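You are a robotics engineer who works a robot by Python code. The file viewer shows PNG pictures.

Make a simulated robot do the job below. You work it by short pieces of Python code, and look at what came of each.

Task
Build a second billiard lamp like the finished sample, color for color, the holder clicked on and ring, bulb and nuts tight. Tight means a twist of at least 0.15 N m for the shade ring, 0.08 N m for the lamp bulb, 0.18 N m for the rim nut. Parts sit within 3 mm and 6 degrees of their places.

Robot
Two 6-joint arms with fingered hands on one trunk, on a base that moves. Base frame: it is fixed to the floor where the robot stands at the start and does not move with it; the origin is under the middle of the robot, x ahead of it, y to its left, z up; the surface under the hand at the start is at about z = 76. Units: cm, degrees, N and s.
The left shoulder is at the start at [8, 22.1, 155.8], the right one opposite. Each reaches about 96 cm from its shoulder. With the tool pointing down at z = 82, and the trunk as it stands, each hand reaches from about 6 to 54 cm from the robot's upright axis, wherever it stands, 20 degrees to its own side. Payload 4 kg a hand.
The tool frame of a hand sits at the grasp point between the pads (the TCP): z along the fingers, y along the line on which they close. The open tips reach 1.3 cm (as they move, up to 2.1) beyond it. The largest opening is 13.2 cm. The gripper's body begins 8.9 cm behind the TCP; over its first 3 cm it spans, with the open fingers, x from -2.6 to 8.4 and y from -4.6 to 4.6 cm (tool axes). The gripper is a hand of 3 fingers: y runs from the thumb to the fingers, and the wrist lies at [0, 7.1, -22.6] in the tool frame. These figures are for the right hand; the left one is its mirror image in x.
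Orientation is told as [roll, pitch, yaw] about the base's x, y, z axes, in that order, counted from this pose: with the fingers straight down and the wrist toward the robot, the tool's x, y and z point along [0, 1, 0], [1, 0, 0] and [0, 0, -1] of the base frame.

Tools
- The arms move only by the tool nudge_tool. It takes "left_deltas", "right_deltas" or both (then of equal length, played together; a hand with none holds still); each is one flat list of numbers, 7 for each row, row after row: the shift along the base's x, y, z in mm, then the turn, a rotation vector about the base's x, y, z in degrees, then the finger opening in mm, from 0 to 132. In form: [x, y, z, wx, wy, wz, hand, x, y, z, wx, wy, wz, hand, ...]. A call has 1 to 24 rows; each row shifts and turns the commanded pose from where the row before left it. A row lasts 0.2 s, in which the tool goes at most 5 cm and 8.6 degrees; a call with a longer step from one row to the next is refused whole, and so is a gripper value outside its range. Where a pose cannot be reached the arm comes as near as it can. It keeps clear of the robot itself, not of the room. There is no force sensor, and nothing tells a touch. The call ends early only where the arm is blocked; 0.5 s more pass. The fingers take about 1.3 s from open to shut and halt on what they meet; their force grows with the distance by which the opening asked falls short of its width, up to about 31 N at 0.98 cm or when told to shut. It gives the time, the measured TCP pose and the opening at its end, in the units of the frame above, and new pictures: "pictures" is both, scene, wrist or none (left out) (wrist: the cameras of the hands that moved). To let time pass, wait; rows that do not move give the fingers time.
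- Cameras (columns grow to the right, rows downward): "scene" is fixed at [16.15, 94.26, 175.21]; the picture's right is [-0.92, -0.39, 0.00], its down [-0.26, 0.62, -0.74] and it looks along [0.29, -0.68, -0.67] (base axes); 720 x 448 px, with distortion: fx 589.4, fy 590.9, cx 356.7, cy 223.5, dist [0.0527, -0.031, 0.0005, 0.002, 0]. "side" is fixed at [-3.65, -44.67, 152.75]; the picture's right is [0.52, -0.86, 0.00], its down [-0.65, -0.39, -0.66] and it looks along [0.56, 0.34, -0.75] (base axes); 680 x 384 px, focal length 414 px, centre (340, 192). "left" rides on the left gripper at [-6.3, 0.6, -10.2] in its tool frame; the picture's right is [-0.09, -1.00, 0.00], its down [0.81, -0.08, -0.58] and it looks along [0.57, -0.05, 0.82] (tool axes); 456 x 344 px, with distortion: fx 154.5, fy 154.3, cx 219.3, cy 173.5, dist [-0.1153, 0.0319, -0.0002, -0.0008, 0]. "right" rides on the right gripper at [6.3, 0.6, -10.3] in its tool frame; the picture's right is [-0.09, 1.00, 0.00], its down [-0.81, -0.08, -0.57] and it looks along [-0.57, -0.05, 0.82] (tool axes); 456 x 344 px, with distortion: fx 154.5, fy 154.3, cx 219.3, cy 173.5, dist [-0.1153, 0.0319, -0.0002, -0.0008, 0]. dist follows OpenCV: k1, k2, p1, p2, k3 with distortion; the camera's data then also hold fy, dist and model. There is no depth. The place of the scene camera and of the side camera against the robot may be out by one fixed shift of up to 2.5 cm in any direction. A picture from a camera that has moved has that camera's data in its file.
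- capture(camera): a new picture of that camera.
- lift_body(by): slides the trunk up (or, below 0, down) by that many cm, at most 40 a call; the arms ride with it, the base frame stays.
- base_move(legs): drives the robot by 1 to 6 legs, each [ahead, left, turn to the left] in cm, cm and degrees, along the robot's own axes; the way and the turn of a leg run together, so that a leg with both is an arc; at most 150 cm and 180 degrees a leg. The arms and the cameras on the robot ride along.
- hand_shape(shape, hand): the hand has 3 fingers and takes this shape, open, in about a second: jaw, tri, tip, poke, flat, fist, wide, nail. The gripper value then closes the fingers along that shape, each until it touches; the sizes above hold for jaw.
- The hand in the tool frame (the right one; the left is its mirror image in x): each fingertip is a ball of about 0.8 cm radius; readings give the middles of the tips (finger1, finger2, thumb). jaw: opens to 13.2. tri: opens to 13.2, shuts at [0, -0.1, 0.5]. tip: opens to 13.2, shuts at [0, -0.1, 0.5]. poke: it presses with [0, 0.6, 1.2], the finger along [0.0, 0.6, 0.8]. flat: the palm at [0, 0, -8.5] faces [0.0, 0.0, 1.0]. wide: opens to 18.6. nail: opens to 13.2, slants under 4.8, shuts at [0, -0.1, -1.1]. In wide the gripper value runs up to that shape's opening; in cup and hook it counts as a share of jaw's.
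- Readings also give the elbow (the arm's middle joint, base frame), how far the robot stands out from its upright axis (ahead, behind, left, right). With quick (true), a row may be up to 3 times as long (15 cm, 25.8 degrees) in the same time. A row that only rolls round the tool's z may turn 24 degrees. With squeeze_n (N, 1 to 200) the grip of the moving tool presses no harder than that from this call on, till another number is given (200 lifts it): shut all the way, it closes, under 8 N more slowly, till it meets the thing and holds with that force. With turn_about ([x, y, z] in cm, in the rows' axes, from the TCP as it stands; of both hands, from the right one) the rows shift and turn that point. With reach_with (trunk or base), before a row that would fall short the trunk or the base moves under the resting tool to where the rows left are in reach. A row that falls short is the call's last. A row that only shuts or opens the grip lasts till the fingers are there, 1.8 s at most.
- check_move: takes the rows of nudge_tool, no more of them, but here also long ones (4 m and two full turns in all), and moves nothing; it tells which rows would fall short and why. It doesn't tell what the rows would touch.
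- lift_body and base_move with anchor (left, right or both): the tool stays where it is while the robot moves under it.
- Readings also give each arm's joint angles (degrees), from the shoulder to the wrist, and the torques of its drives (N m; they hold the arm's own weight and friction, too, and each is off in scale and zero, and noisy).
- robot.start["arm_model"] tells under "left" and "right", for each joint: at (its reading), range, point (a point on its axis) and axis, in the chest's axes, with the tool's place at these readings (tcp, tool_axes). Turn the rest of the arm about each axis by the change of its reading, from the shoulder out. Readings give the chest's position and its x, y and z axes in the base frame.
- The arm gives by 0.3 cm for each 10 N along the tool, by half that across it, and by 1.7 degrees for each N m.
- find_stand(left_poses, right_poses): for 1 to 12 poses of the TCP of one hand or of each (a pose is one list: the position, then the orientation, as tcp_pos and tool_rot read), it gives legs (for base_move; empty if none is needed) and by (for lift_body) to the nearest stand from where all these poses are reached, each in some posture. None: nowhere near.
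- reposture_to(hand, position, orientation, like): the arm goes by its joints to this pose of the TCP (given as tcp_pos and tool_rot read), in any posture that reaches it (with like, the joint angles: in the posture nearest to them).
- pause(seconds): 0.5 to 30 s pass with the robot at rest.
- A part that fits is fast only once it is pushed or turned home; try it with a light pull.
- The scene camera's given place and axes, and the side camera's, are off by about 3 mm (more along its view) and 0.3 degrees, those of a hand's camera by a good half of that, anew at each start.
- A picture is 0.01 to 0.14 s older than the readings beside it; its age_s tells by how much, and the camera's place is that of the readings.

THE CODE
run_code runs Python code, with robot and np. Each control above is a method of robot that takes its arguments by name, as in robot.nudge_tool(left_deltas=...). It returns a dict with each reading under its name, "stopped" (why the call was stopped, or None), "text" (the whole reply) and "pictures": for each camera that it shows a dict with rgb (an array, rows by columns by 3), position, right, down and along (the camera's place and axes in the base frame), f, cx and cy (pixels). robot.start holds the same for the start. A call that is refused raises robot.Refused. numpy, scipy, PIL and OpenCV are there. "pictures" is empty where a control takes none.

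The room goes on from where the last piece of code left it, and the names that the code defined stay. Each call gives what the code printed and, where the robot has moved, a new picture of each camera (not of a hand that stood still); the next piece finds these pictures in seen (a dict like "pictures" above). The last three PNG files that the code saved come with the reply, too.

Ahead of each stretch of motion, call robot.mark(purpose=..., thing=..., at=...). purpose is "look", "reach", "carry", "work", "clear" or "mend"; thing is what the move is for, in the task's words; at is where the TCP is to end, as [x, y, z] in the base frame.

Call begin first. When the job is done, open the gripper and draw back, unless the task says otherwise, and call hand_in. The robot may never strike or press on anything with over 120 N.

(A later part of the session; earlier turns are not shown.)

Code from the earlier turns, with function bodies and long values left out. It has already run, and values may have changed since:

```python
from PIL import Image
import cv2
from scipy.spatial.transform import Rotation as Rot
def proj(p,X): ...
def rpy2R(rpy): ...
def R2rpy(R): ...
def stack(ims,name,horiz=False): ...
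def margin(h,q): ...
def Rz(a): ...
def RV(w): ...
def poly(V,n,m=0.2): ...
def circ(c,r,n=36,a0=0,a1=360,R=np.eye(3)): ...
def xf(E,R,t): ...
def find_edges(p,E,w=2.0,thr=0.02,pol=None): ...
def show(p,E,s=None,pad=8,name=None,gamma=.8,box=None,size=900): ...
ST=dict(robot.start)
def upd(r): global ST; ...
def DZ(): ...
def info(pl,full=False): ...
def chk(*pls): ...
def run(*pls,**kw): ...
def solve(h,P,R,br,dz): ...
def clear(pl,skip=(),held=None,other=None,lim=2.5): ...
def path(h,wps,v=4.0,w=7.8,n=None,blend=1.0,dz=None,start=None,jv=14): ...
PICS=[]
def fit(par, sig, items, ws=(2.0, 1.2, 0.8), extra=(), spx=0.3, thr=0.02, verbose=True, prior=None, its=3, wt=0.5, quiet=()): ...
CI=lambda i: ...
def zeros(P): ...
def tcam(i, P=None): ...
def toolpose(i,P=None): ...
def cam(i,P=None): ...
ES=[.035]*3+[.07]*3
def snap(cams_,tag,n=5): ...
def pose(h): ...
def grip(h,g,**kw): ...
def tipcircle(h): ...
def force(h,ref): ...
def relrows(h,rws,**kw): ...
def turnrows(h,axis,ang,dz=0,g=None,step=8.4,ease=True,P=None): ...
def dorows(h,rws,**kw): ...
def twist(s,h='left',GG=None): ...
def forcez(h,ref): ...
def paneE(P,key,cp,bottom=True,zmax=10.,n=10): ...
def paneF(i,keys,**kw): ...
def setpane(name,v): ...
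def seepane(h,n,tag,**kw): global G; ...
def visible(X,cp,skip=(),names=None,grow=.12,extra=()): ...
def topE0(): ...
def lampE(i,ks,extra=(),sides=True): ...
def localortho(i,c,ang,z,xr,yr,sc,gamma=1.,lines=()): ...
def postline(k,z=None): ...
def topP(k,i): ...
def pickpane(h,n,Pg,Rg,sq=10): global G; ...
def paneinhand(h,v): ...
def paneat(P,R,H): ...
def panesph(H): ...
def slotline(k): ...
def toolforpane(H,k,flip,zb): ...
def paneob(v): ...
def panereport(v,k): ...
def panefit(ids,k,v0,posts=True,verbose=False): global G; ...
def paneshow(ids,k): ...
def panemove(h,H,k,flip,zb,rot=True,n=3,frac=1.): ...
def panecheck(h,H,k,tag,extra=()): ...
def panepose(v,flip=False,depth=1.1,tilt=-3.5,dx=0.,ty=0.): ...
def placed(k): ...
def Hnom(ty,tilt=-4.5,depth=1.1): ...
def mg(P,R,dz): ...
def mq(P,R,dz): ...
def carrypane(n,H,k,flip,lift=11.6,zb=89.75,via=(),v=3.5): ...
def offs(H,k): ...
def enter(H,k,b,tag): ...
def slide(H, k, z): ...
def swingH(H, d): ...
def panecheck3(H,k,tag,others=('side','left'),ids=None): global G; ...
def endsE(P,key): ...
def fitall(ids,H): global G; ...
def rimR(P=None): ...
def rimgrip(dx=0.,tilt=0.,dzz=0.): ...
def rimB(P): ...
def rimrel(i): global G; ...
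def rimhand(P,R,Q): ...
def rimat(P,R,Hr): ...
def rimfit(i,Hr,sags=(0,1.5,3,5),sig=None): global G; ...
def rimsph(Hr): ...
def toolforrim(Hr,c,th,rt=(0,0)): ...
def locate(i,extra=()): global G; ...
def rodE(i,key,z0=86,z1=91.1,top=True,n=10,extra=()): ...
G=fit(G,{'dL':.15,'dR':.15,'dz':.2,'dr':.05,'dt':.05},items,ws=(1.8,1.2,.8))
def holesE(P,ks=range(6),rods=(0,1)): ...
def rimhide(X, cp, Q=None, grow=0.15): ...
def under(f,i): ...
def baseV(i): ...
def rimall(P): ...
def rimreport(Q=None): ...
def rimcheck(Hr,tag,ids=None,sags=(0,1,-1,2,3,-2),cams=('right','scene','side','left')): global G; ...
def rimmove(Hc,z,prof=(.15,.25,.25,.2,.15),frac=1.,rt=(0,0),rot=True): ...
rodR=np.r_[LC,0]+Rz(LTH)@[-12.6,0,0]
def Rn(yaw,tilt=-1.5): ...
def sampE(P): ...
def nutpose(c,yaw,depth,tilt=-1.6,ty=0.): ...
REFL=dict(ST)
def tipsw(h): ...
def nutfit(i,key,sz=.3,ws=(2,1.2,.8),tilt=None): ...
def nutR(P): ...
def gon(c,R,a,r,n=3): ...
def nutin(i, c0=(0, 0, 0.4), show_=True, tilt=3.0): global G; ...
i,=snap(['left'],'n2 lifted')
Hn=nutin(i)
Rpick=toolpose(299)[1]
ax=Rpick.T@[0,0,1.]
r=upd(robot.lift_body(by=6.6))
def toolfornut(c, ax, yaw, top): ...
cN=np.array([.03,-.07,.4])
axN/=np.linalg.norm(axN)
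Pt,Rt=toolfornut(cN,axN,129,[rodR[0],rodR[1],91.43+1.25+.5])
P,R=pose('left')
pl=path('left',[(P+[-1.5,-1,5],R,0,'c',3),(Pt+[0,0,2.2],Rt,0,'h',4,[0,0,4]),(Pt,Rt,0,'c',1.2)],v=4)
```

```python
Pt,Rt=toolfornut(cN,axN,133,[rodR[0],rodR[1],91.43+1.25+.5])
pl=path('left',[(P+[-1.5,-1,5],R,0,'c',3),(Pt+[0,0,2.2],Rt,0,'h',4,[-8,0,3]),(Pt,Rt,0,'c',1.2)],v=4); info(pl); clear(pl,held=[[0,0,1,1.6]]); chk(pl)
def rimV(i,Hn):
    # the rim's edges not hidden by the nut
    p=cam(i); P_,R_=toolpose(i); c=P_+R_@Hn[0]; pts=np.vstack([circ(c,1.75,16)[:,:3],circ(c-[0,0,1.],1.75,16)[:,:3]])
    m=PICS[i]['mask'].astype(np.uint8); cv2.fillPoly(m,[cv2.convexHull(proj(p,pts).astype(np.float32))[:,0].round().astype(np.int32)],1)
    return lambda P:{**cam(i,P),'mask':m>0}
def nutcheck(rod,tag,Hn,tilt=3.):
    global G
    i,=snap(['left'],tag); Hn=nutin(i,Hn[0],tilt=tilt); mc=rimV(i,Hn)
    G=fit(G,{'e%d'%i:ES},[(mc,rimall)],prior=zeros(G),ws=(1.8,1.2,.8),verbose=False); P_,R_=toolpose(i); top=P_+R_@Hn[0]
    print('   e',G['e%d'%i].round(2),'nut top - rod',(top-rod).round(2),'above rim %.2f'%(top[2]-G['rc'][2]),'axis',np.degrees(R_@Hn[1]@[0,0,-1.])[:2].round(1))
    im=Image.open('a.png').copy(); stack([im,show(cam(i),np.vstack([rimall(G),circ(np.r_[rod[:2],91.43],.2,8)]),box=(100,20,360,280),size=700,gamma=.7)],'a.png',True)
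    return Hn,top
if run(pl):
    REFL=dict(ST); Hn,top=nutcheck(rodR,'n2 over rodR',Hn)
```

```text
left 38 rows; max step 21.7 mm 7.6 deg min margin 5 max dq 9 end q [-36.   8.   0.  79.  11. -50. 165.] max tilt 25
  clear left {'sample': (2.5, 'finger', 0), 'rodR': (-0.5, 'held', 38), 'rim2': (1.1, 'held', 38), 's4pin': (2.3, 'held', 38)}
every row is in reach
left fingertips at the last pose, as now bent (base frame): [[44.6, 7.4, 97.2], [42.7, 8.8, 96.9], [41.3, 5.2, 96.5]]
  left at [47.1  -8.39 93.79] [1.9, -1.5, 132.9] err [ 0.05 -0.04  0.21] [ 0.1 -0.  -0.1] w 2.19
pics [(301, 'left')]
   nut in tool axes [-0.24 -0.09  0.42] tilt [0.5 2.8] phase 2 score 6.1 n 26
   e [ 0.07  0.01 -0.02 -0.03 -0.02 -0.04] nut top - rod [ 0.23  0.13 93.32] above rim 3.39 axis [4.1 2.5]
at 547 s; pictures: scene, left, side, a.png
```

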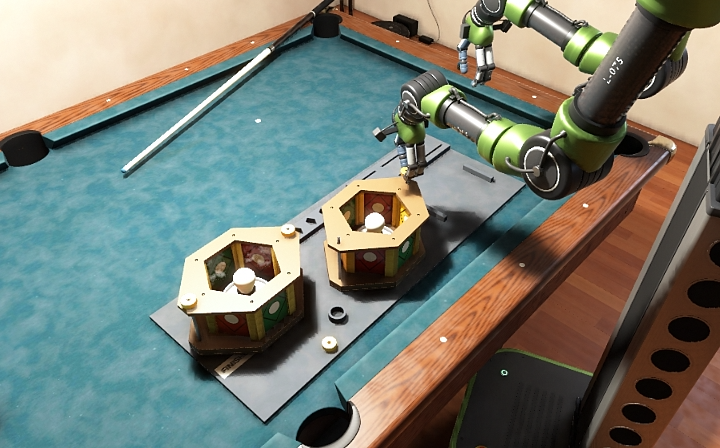

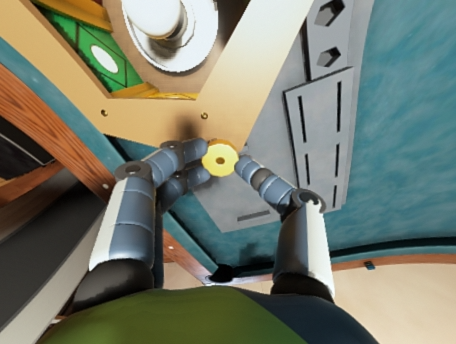

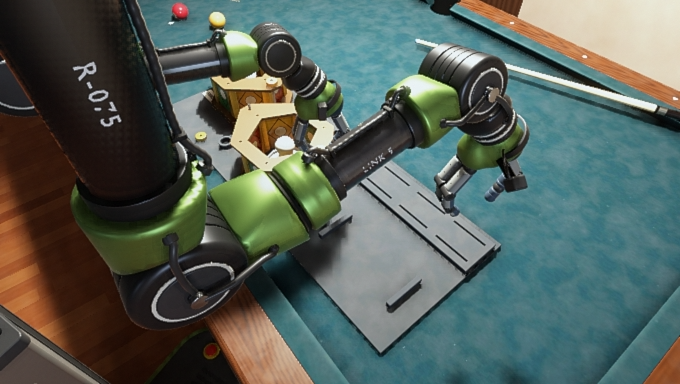

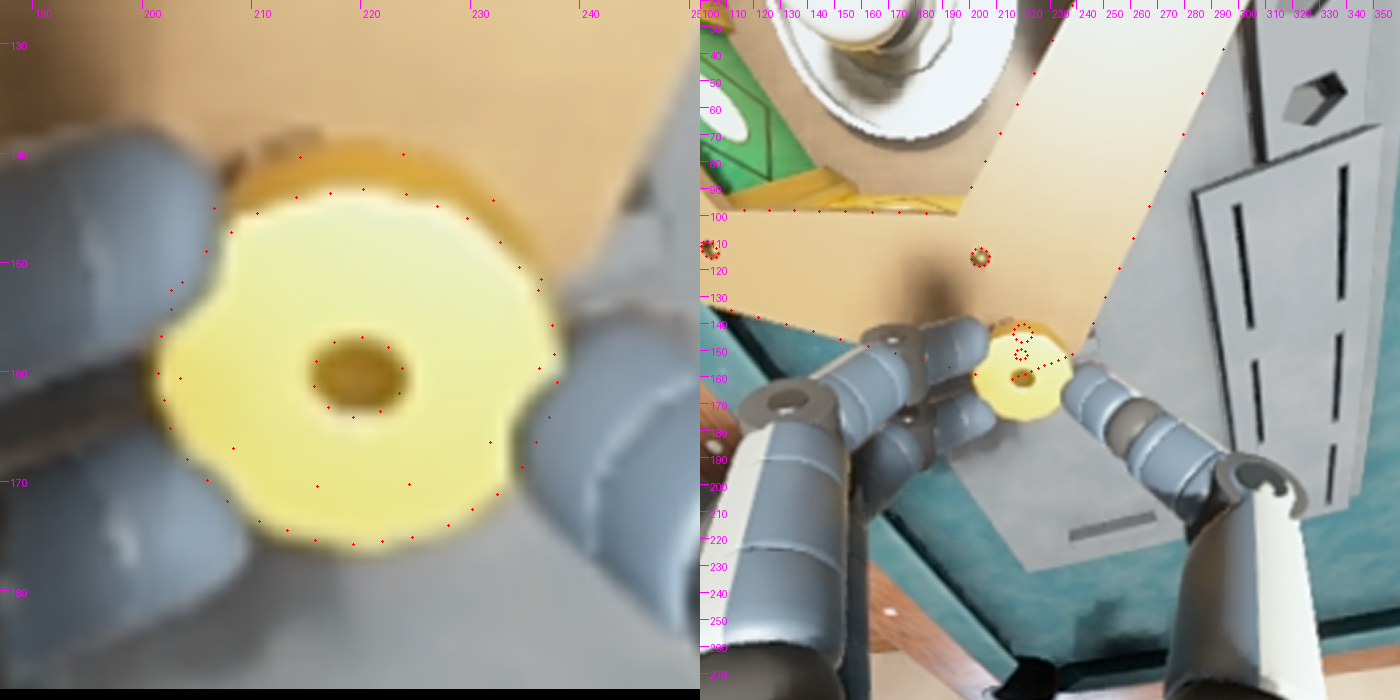

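```python
print(ST['left_fingertips'],tipcircle('left'))
def nutmodel(P,a0=None):
    R_=nutR(P); top=gon(P['qc'],R_,P['qa'],P['qr'],4); low=gon(P['qc']+R_@[0,0,P['qh']],R_,P['qa'],P['qr'],4); return top,low,xf(circ(np.zeros(3),P['qo'],12),R_,P['qc'])
def nutin(i,c0=(0,0,.4),show_=True,tilt=8.,free=False,t0=(0,0),zs=.3):
    global G
    best=None; tips=np.array(PICS[i]['st']['left_fingertips']); p=tcam(i); tu=proj(p,tips)
    for a in (0,7.5,15,22.5):
      for dx in (0,-.2,.2):
        Q=dict(G); Q['qc']=np.array(c0,float)+[dx,0,0]; Q['qt']=np.array(t0,float); Q['qa']=float(a)
        for rep in range(2):
            top,low,ho=nutmodel(Q); far=lambda E:np.linalg.norm(proj(p,E[:,:3])[:,None]-tu[None],axis=2).min(1)>11.5
            kt=far(top); kl=far(low)&(low[:,0]-Q['qc'][0]<-.8)
            def f(P,kt=kt,kl=kl):
                top,low,ho=nutmodel(P); return np.vstack([top[kt],low[kl],ho])
            sg={'qc':[.3,.3,zs],'qt':[tilt,tilt],'qa':10.}
            if free: sg.update({'qr':.05,'qh':.1,'qo':.05})
            Q=fit(Q,sg,[(lambda P:tcam(i,P),f)],ws=(2.5,1.5) if rep==0 else (1.,.7),verbose=False,prior={'qc':np.array(c0,float),'qt':np.array(t0,float)})
        m,nn,ok,bb=find_edges(tcam(i,Q),f(Q),.4); sc_=(np.minimum(bb,.2)*ok).sum()
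        if best is None or sc_>best[0]: best=(sc_,Q,f,ok.sum())
    Q=best[1]; print('   nut in tool axes',Q['qc'].round(2),'tilt',Q['qt'].round(1),'phase %.0f'%(Q['qa']%30),'score %.1f n %d'%(best[0],best[3]),*([np.round([Q['qr'],Q['qh'],Q['qo']],3)] if free else []))
    if show_: show(tcam(i,Q),best[2](Q),size=700,pad=14,name='a.png',gamma=.8)
    return Q['qc'],nutR(Q),Q['qa']
G.update({'qr':1.49,'qh':.8,'qo':.33})
for j in (298,299,300): nutin(j,(0,.25 if j==298 else -.05,.42),free=True,zs=.05)
Hn=nutin(301,(-.2,-.09,.45),t0=(0,3)); im=Image.open('a.png').copy()
jj=snap(['scene','side','right'],'n2 over rodR'); P_,R_=toolpose(301); Q=dict(G); Q.update({'qc':Hn[0],'qt':np.degrees(Rot.from_matrix(Hn[1]).as_rotvec())[:2],'qa':Hn[2]})
top,low,ho=nutmodel(Q); E=np.vstack([xf(top[::2],R_,P_),xf(low[::2],R_,P_),circ(np.r_[rodR[:2],91.43],.2,6),circ(np.r_[rodR[:2],89.9],.3,6)])
stack([im,show(cam(jj[0]),E,size=700,pad=10)],'a.png',True); print((P_+R_@Hn[0]-rodR).round(2),np.degrees(R_@Hn[1]@[0,0,-1.])[:2].round(1))
```

```text
[[-1.17, 1.73, 0.61], [1.21, 1.42, 0.46], [0.02, -2.07, 0.31]] (array([-0.19, -0.05]), 1.23)
   nut in tool axes [-0.    0.28  0.42] tilt [ 1.9 -0.1] phase 21 score 9.8 n 70 [1.475 0.959 0.342]
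   nut in tool axes [ 0.04 -0.05  0.42] tilt [2.4 0.9] phase 24 score 5.6 n 42 [1.464 0.814 0.336]
   nut in tool axes [ 0.05 -0.06  0.42] tilt [ 3. -1.] phase 22 score 7.5 n 45 [1.506 0.891 0.332]
   nut in tool axes [-0.32 -0.08  0.27] tilt [1.5 1.4] phase 22 score 7.0 n 40
pics [(302, 'scene'), (303, 'side'), (304, 'right')]
[ 0.29  0.19 93.46] [2.4 2.3]
at 547 s; pictures: a.png
```

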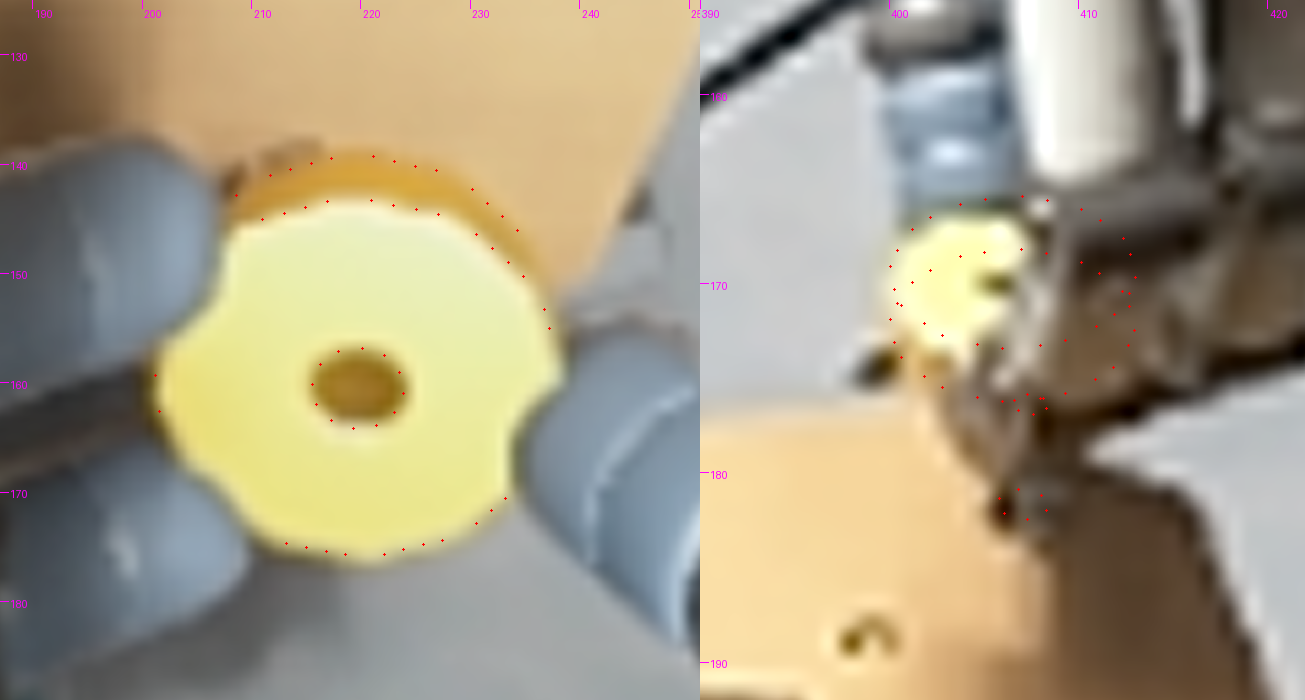

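```python
def nutray(i,zt,c0,t0=(1.5,1)):
    # the nut's top middle, at a given depth along the tool
    Hn=nutin(i,np.r_[c0[:2],zt],t0=t0,zs=.01); return Hn
def nutcheck(rod,tag,c,i=None):
    global G
    if i is None: i,=snap(['left'],tag)
    Hn=nutray(i,c[2],c); mc=rimV(i,Hn)
    G=fit(G,{'e%d'%i:ES},[(mc,rimall)],prior=zeros(G),ws=(1.8,1.2,.8),verbose=False); P_,R_=toolpose(i); top=P_+R_@Hn[0]
    print('   e',G['e%d'%i].round(2),'nut top - rod',(top-rod).round(2),'above rim %.2f'%(top[2]-G['rc'][2]),'tips',tipcircle('left'))
    im=Image.open('a.png').copy(); stack([im,show(cam(i),np.vstack([rimall(G),circ(np.r_[rod[:2],91.43],.2,8)]),box=(100,20,360,280),size=700,gamma=.7)],'a.png',True)
    return Hn[0],top
rodR=G['rc']*[1,1,0]+Rz(G['rth'])@[-12.6,0,0]; rodL=G['rc']*[1,1,0]+Rz(G['rth'])@[12.6,0,0]; print(rodR,rodL)
c,top=nutcheck(rodR,'',np.array([-.19,-.08,.47]),i=301)
d=(np.r_[rodR[:2],91.43+1.25+.17]-top)*10; print(d)
relrows('left',[[d[0],d[1],d[2]*.4,0,0,0,0],[0,0,d[2]*.6,0,0,0,0]])
c,top=nutcheck(rodR,'n2 close',c); print(force('left',REFL))
```

```text
[47.1106784  -8.39641219  0.        ] [53.50306384 15.97934233  0.        ]
   nut in tool axes [-0.22 -0.1   0.47] tilt [2.8 3. ] phase 22 score 7.0 n 40
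   e [ 0.07  0.01 -0.02 -0.03 -0.02 -0.04] nut top - rod [1.700e-01 8.000e-02 9.327e+01] above rim 3.34 tips (array([-0.19, -0.05]), 1.23)
[-1.68291859 -0.78503577 -4.18417132]
pics [(305, 'left')]
   nut in tool axes [-0.22 -0.11  0.47] tilt [2.1 2.9] phase 24 score 7.3 n 43
   e [ 0.05 -0.03  0.09  0.04  0.   -0.03] nut top - rod [-1.000e-02 -4.000e-02  9.277e+01] above rim 2.84 tips (array([-0.15, -0.06]), 1.21)
F [-0.8  1.7  1.8] M [-0.21 -0.09 -0.02] dtq [-0.61  0.66 -0.81  0.    0.02  0.02]
at 547 s; pictures: scene, left, side, a.png
```

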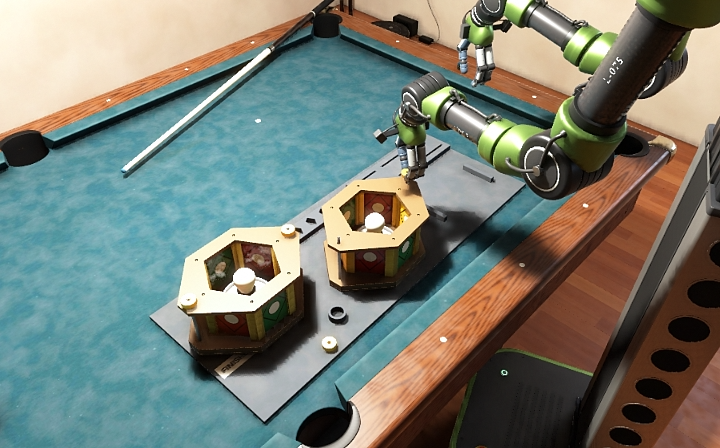

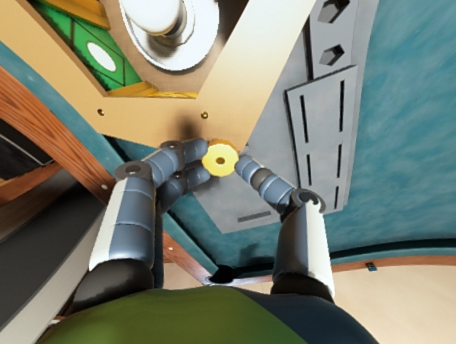

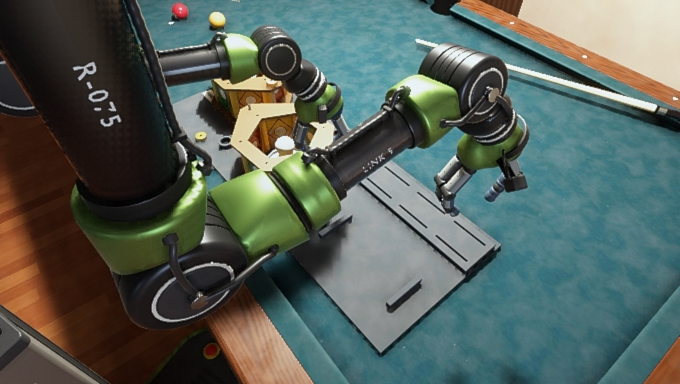

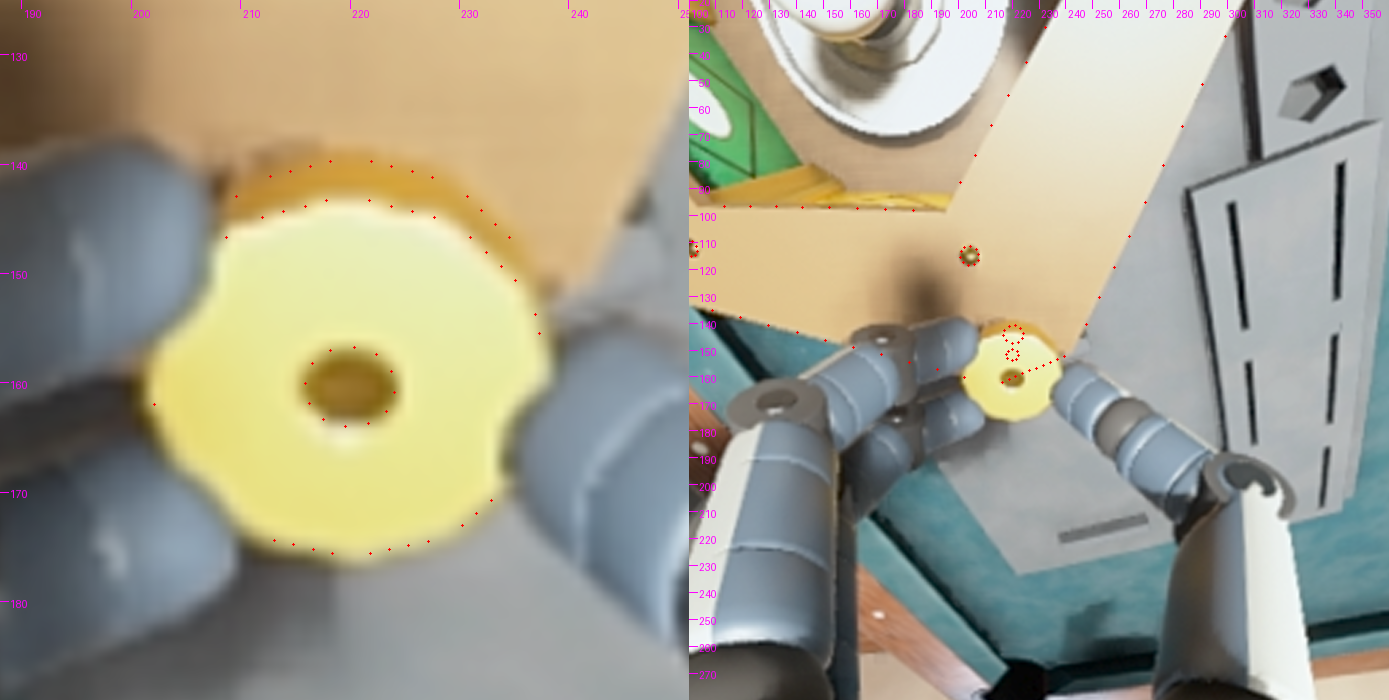

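```python
robot.mark(purpose='work',thing='rim nut',at=[float(rodR[0]),float(rodR[1]),91.5])
REFL=dict(ST)
relrows('left',[[.3,.4,-1.0,0,0,0,0],[0,0,-1.3,0,0,0,0],[0,0,-1.3,0,0,0,0]]); print(force('left',REFL),pose('left')[0])
c,top=nutcheck(rodR,'n2 on tip',c)
```

```text
F [-0.4 -1.  -0. ] M [ 0.02 -0.05  0.01] dtq [ 0.58 -0.08 -0.16 -0.18 -0.08 -0.07] [46.75 -8.54 92.96]
pics [(306, 'left')]
   nut in tool axes [-0.2  -0.11  0.47] tilt [2.1 4.4] phase 24 score 7.0 n 41
   e [ 0.1   0.06  0.03  0.02 -0.02 -0.05] nut top - rod [-5.000e-02 -1.000e-02  9.248e+01] above rim 2.56 tips (array([-0.15, -0.06]), 1.21)
at 548 s; pictures: scene, left, side, a.png
```

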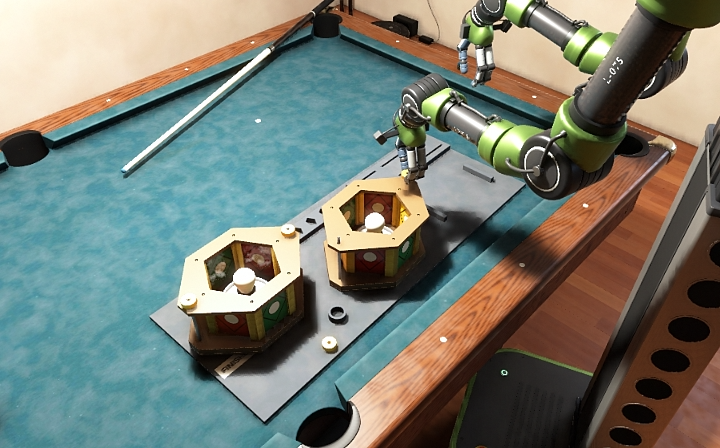

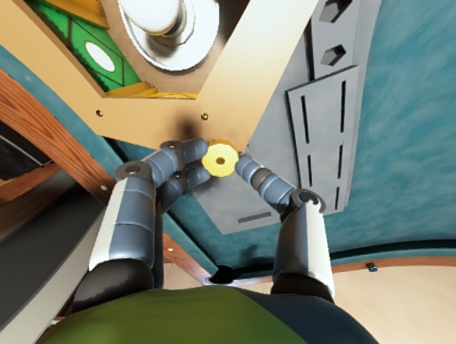

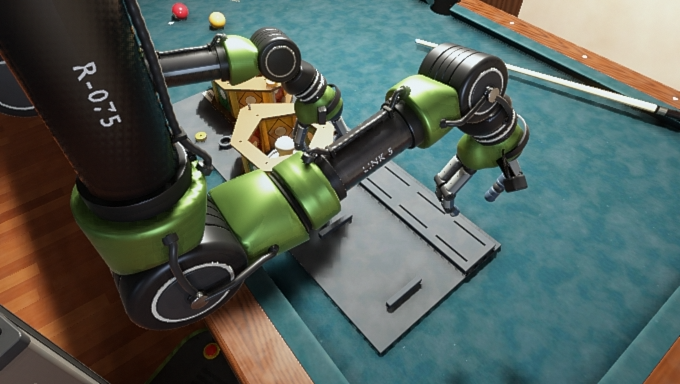

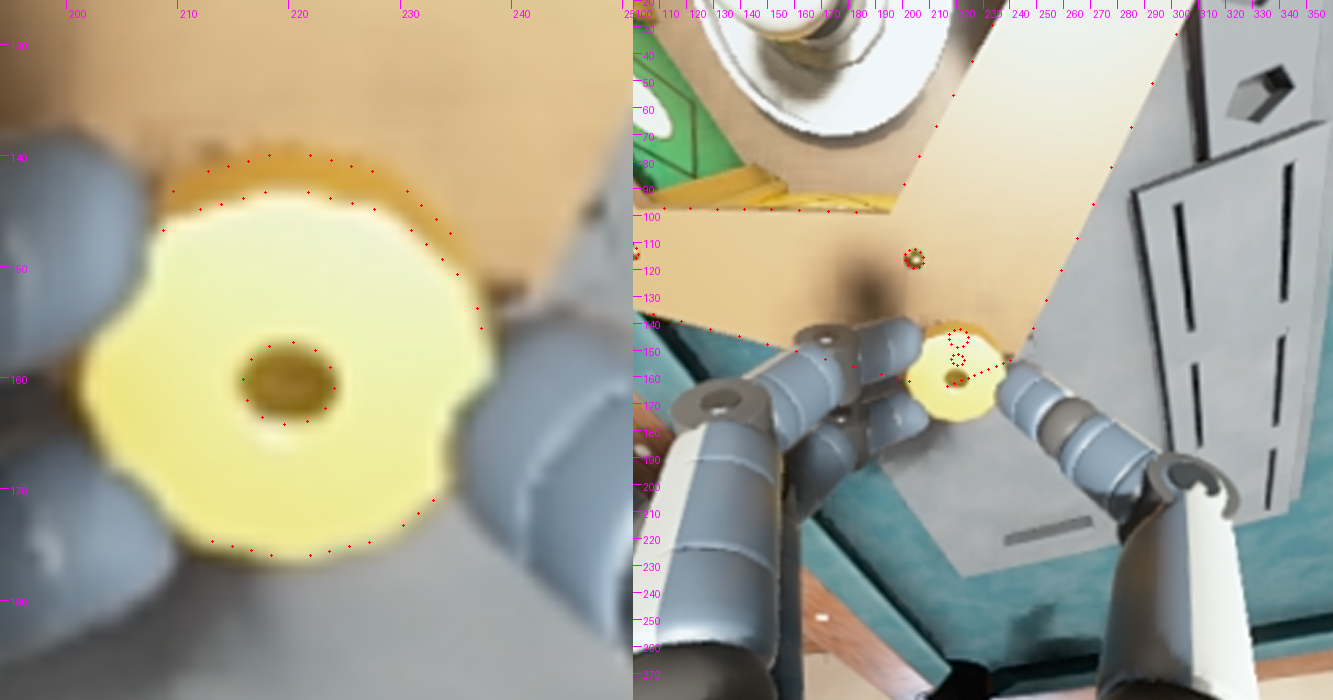

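```python
for n_ in range(4):
    relrows('left',[[.15,0,-1.4,0,0,0,0],[0,0,-1.4,0,0,0,0]]); print(force('left',REFL),pose('left')[0],ST['left_fingertips'])
    if forcez('left',REFL)>2.5: break
c,top=nutcheck(rodR,'n2 at thread',c)
```

```text
F [-1.7 -0.6  1.1] M [ 0.03 -0.15  0.01] dtq [ 0.94  0.45 -0.45 -0.22  0.07 -0.09] [46.86 -8.31 92.49] [[-1.14, 1.69, 0.43], [1.21, 1.42, 0.46], [0.02, -2.07, 0.31]]
F [-1.7 -3.  -0.5] M [ 0.03 -0.05 -0.03] dtq [ 1.79  0.07  0.   -0.68 -0.02 -0.24] [46.9  -8.35 92.35] [[-1.14, 1.69, 0.43], [1.21, 1.42, 0.46], [0.02, -2.07, 0.31]]
F [-2.7 -1.6  1. ] M [-0.02 -0.13 -0.06] dtq [ 1.59  0.62 -0.38 -0.59  0.14 -0.18] [46.88 -8.43 92.08] [[-1.14, 1.69, 0.43], [1.21, 1.42, 0.46], [0.02, -2.07, 0.31]]
F [-4.3 -1.4  3.3] M [-0.09 -0.16 -0.02] dtq [ 1.88  0.62 -1.07 -0.83  0.25 -0.32] [46.91 -8.45 91.74] [[-1.14, 1.69, 0.43], [1.26, 1.4, 0.52], [-0.09, -2.16, 0.4]]
pics [(307, 'left')]
   nut in tool axes [-0.13 -0.12  0.47] tilt [1.2 1.4] phase 23 score 7.2 n 41
   e [-0.01 -0.06  0.09  0.03  0.02 -0.01] nut top - rod [-9.000e-02 -1.400e-01  9.139e+01] above rim 1.46 tips (array([-0.14, -0.11]), 1.26)
at 551 s; pictures: scene, left, side, a.png
```

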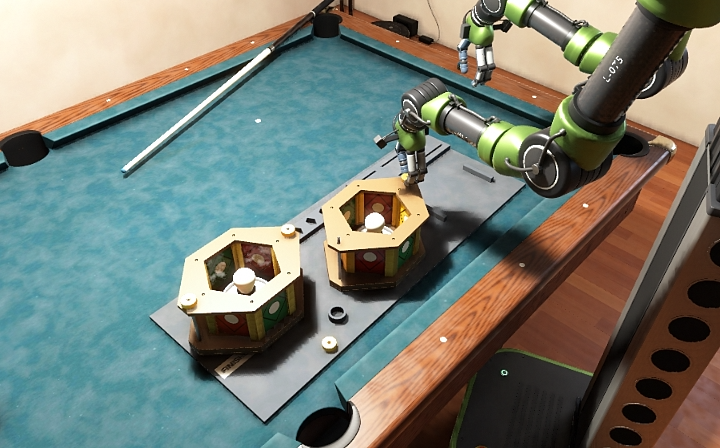

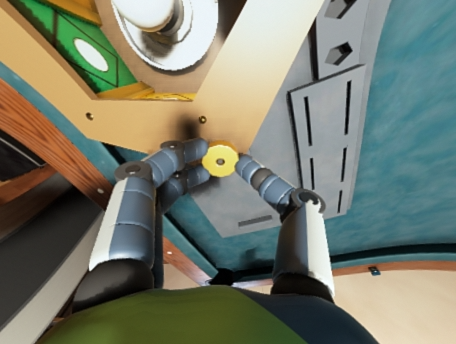

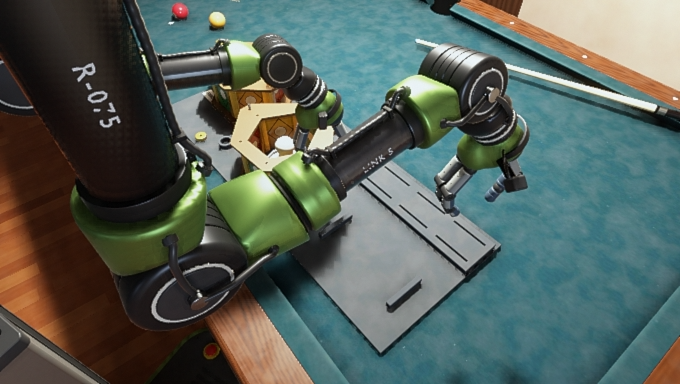

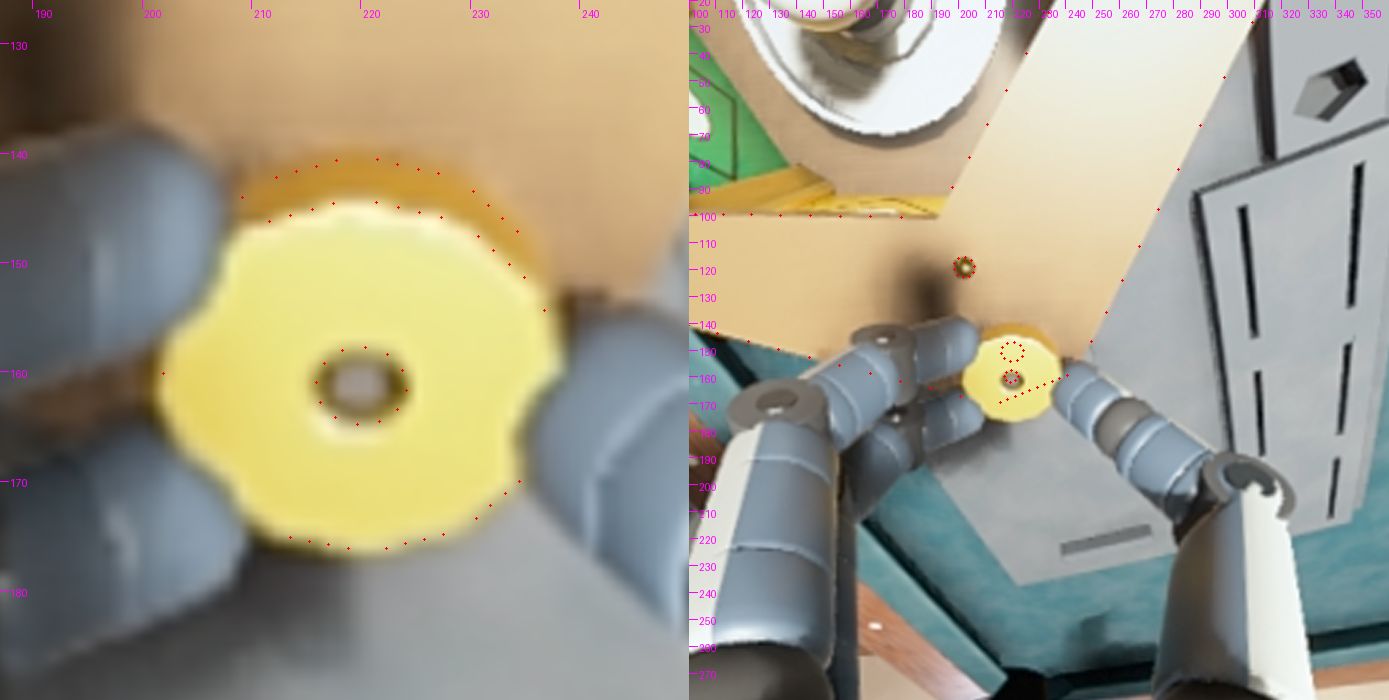

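```python
def turn(ang,feed,c,first=(0,0),g=0,**kw):
    P,R=pose('left'); axis=P+R@c; rws=turnrows('left',axis,ang,dz=feed,g=g)
    rws[0][0]+=first[0]; rws[0][1]+=first[1]
    ok=dorows('left',rws,**kw); print(ok,pose('left')[0],ST['left_tool_rot'],ST['left_width'],twist(ST),ST['left_joint angles']); return ok
turn(-165,-.1,c,first=(-1.2,-.3))
c,top=nutcheck(rodR,'n2 stroke 1a',np.r_[c[:2],.41])
```

```text
True [47.22 -8.27 91.63] [2.1, -1.1, -32.2] 2.17 twist(cw+) -0.26 +-0.07  Fx -5.2 Mx -0.57 [-38.0, 38.0, 0.0, 29.2, 2.1, -105.9, 6.5]
pics [(308, 'left')]
   nut in tool axes [-0.12 -0.11  0.41] tilt [ 4.3 -2.9] phase 22 score 5.9 n 37
   e [ 0.04 -0.05  0.03  0.04 -0.03 -0.02] nut top - rod [1.00e-02 7.00e-02 9.13e+01] above rim 1.37 tips (array([-0.14, -0.09]), 1.24)
at 556 s; pictures: scene, left, side, a.png
```

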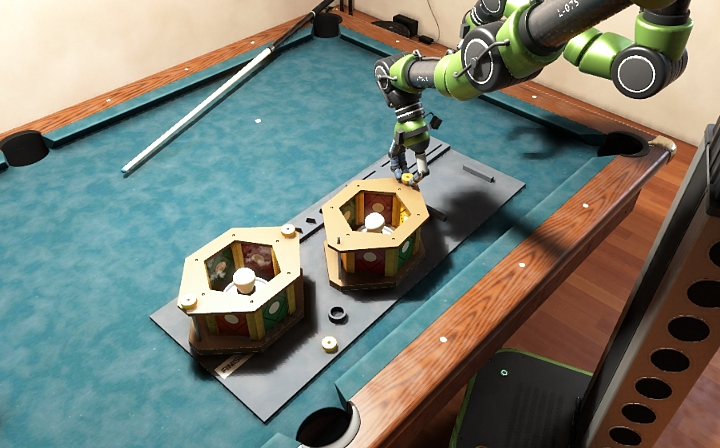

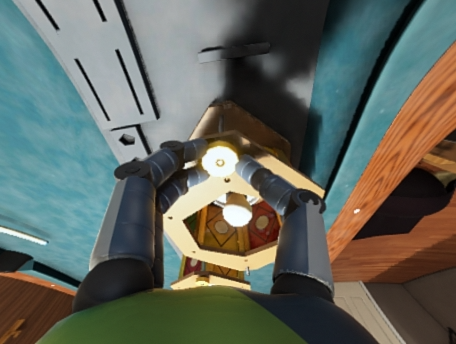

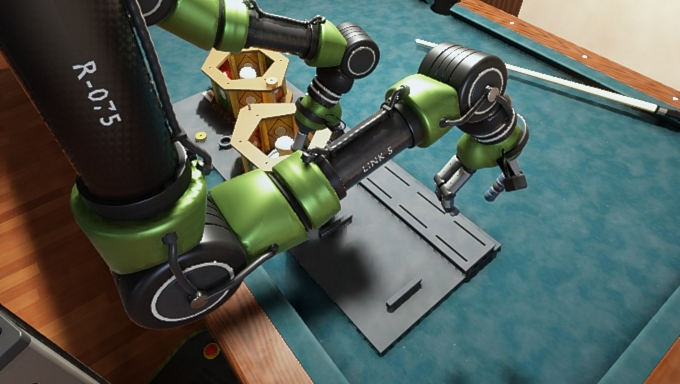

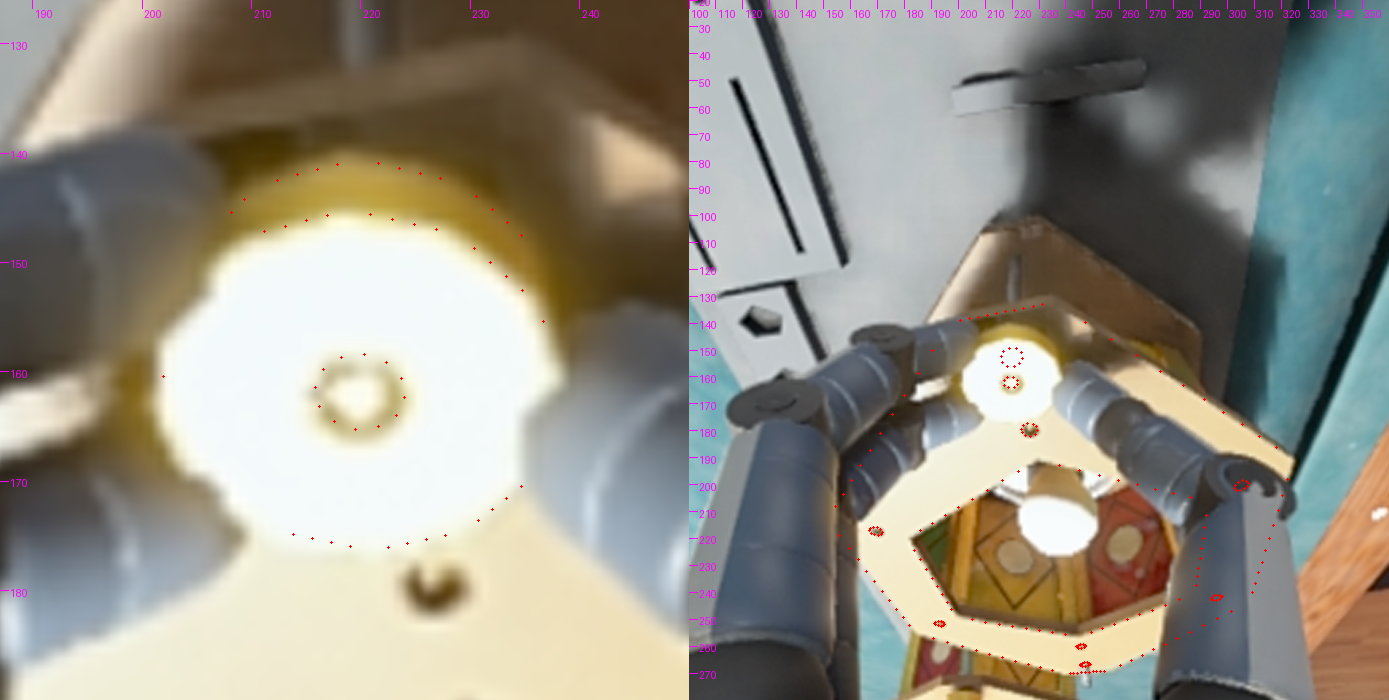

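```python
turn(-170,-.1,c,first=(.4,.5))
c,top=nutcheck(rodR,'n2 stroke 1b',np.r_[c[:2],.41]); print(tipsw('left').round(2))
```

```text
True [46.92 -8.45 91.71] [2.2, -1.5, 157.6] 2.08 twist(cw+) -0.15 +-0.08  Fx -3.2 Mx 0.05 [-39.4, 8.4, 0.0, 75.4, -12.2, -46.6, -156.8]
pics [(309, 'left')]
   nut in tool axes [-0.13 -0.14  0.41] tilt [ 1.  -1.2] phase 22 score 7.0 n 45
   e [ 0.05 -0.05  0.08  0.03  0.   -0.09] nut top - rod [-4.000e-02 -1.100e-01  9.136e+01] above rim 1.43 tips (array([-0.1 , -0.17]), 1.28)
[[45.93 -6.82 91.33]
 [45.11 -9.21 91.34]
 [48.97 -9.44 91.25]]
at 561 s; pictures: scene, left, side, a.png
```

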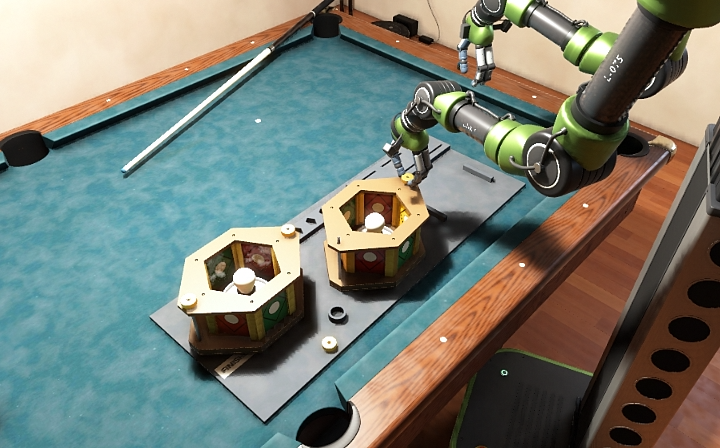

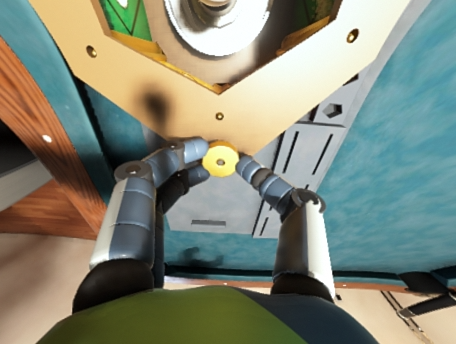

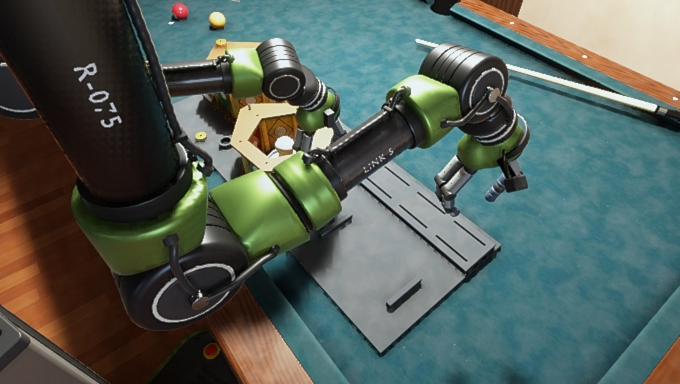

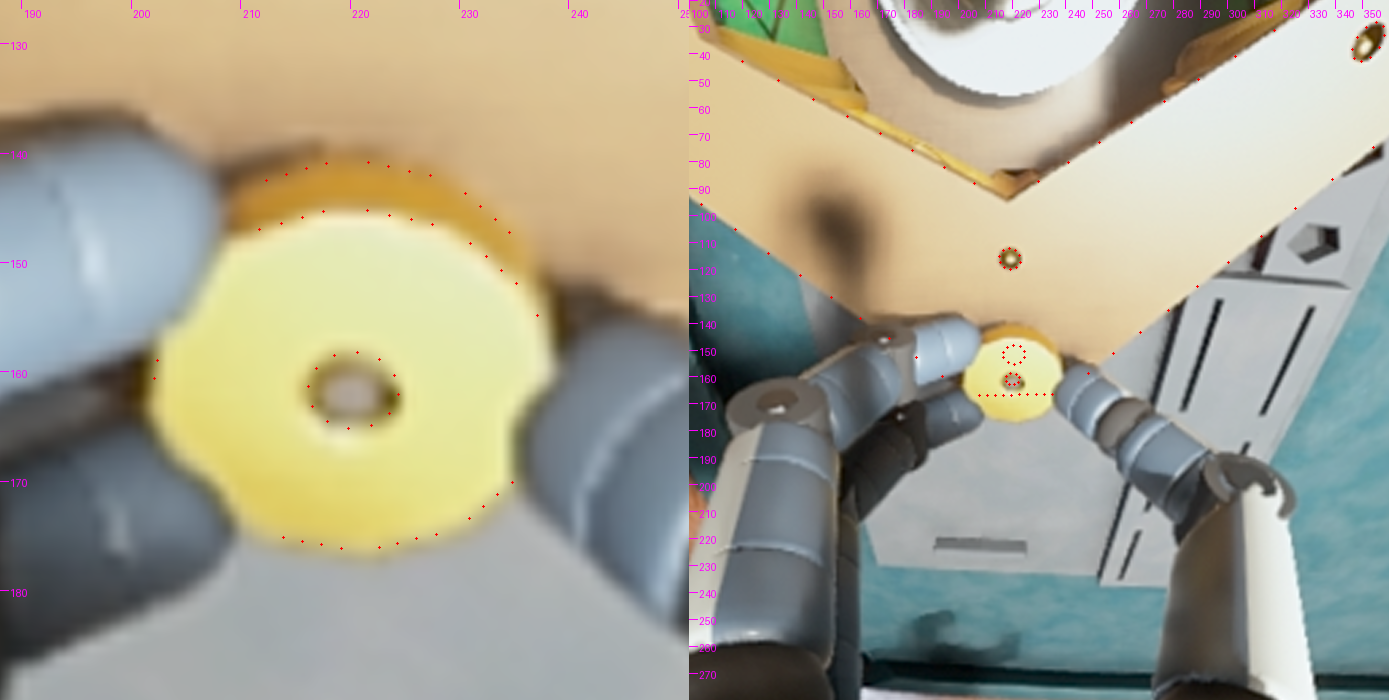

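```python
def rewind1(rod,yaw1,zball,gopen=42,unload=.3,back=None):
    P,R=pose('left'); y0=R2rpy(R)[2]; back=back or ((yaw1-y0)%360); z=-R[:,2]
    n=int(np.ceil(back/22+1)); wts=np.ones(n); wts[0]=wts[-1]=.5
    Rt=Rn(yaw1); Pt=np.r_[rod[:2],zball]-Rt@[0,.05,.45]
    rws=[[0,0,unload*10,0,0,0,gopen],[0,0,1.5,0,0,0,gopen]]
    for w_ in wts: rws.append([0,0,0]+list(z*back*w_/wts.sum())+[gopen])
    R1=RV(z*back)@R; dw=np.degrees(Rot.from_matrix(Rt@R1.T).as_rotvec()); d=(Pt-P-[0,0,.15])*10
    rws.append(list(d)+list(dw)+[gopen]); print('back %.0f'%back,'last row',np.round(rws[-1],1))
    return rws
def nutsee(rod,tag,i=None,zt=None):
    # the nut on its rod: height of its top from the rim, from where its middle's ray meets the rod's axis, and from the rod's tip in the bore
    global G
    if i is None: i,=snap(['left'],tag)
    P_,R_=toolpose(i); c0=R_.T@(np.r_[rod[:2],zt or 91.3]-P_); Hn=nutin(i,c0,t0=(1.6,0),tilt=1.,zs=.01)
    G=fit(G,{'e%d'%i:ES},[(rimV(i,Hn),rimall)],prior=zeros(G),ws=(1.8,1.2,.8),verbose=False); P_,R_=toolpose(i); cp=cam(i)['position']; top=P_+R_@Hn[0]; u=top-cp
    t=(rod[:2]-cp[:2])@u[:2]/(u[:2]@u[:2]); X=cp+u*t
    Q=dict(G); Q['qp']=.1; best=None
    for p0 in (0,.15,.3):
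        Q['qp']=p0; f=lambda P:circ(X+[0,0,P['qp']],.2,12); Q2=fit(Q,{'qp':.3},[(CI(i),f)],ws=(1.,.8),verbose=False); m,nn,ok,bb=find_edges(cam(i),f(Q2),.4); sc_=(np.minimum(bb,.3)*ok).sum()
        if best is None or sc_>best[0]: best=(sc_,Q2['qp'])
    ph=(np.degrees(np.arctan2(*((R_@Rz(Hn[2])@[1,0,0])[1::-1]))))%30
    print('   top z %.2f (%.2f over rim), off axis %.2f, rod stands out %.2f, phase in room %.0f, axis in tool'%(X[2],X[2]-G['rc'][2],np.linalg.norm(X[:2]-rod[:2]),best[1],ph),(R_.T@(np.r_[rod[:2],X[2]]-P_)).round(2),'balls z',(np.array(PICS[i]['st']['left_fingertips'])@R_.T+P_)[:,2].round(2))
    return R_.T@(np.r_[rod[:2],X[2]]-P_),X[2]
rodR=np.array([47.07,-8.45,0])
for j in (307,308,309): nutsee(rodR,'',i=j)
rws=rewind1(rodR,133,91.22); print(robot.check_move(left_deltas=[float(x) for r_ in rws for x in r_])['text'])
```

```text
nut in tool axes [-0.1  -0.14  0.55] tilt [1.8 0.8] phase 21 score 6.4 n 38
   top z 91.53 (1.60 over rim), off axis 0.03, rod stands out 0.18, phase in room 22, axis in tool [-0.23 -0.09  0.33] balls z [91.44 91.42 91.4 ]
   nut in tool axes [-0.09 -0.1   0.4 ] tilt [ 1.5 -0.6] phase 20 score 5.7 n 33
   top z 91.55 (1.62 over rim), off axis 0.00, rod stands out 0.00, phase in room 8, axis in tool [-0.23 -0.09  0.16] balls z [91.27 91.27 91.4 ]
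   nut in tool axes [-0.1  -0.14  0.47] tilt [ 1.5 -0.5] phase 21 score 6.7 n 43
   top z 91.44 (1.51 over rim), off axis 0.02, rod stands out 0.18, phase in room 17, axis in tool [-0.18 -0.11  0.32] balls z [91.33 91.34 91.25]
back 335 last row [ 2.1  0.7 -2.6  2.6 -1.2 -0.1 42. ]
every row is in reach
left fingertips at the last pose, as now bent (base frame): [[46.9, -6.3, 91.3], [45.3, -8.1, 91.3], [48.6, -9.9, 91.3]]
at 561 s; pictures: scene, side, a.png
```

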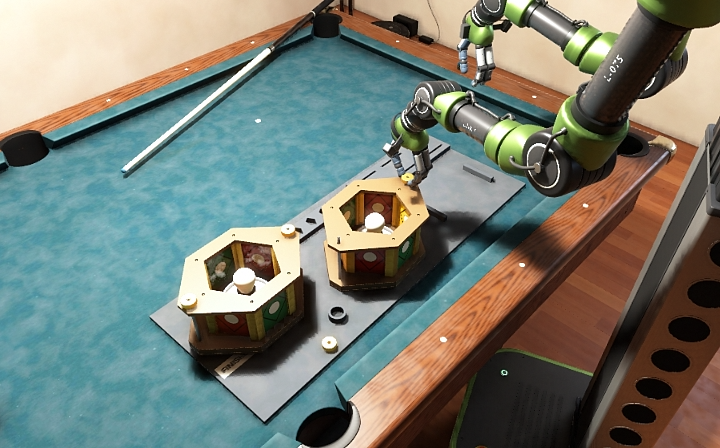

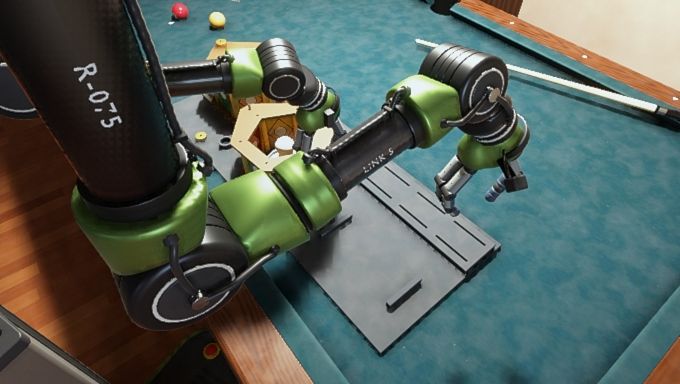

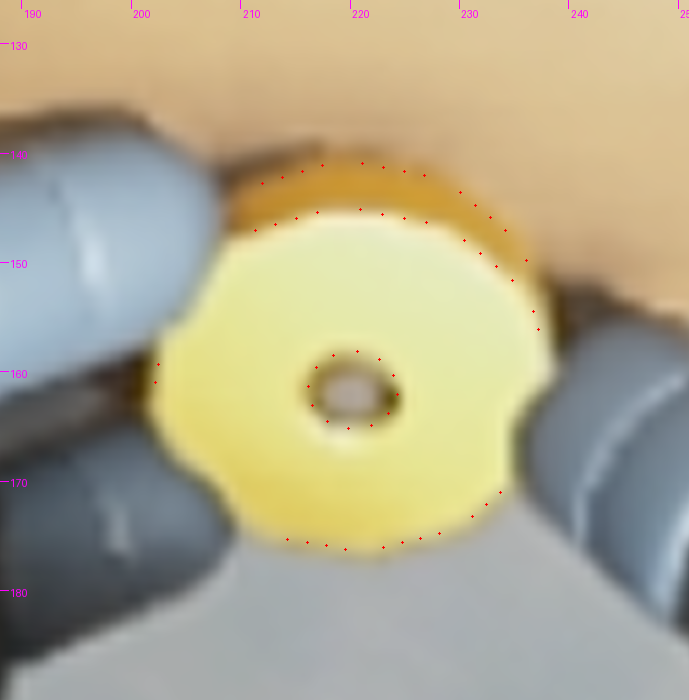

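```python
rws=rewind1(rodR,133,91.22); dorows('left',rws)
c,z=nutsee(rodR,'n2 open 1',zt=91.44); print(ST['left_tool_rot'],twist(ST),force('left',REFL))
```

```text
back 335 last row [ 2.1  0.7 -2.6  2.6 -1.2 -0.1 42. ]
pics [(310, 'left')]
   nut in tool axes [0.03 0.03 0.34] tilt [1.1 0.2] phase 24 score 10.0 n 60
   top z 91.43 (1.51 over rim), off axis 0.02, rod stands out 0.19, phase in room 19, axis in tool [0.07 0.01 0.41] balls z [91.41 91.39 91.43]
[-0.1, -1.3, 133.1] twist(cw+) -0.12 +-0.09  Fx -0.4 Mx -0.11 F [-0.6 -0.   0.9] M [-0.13 -0.05 -0.14] dtq [ 0.14  0.14 -0.53 -0.22 -0.05  0.04]
at 565 s; pictures: scene, left, side, a.png
```

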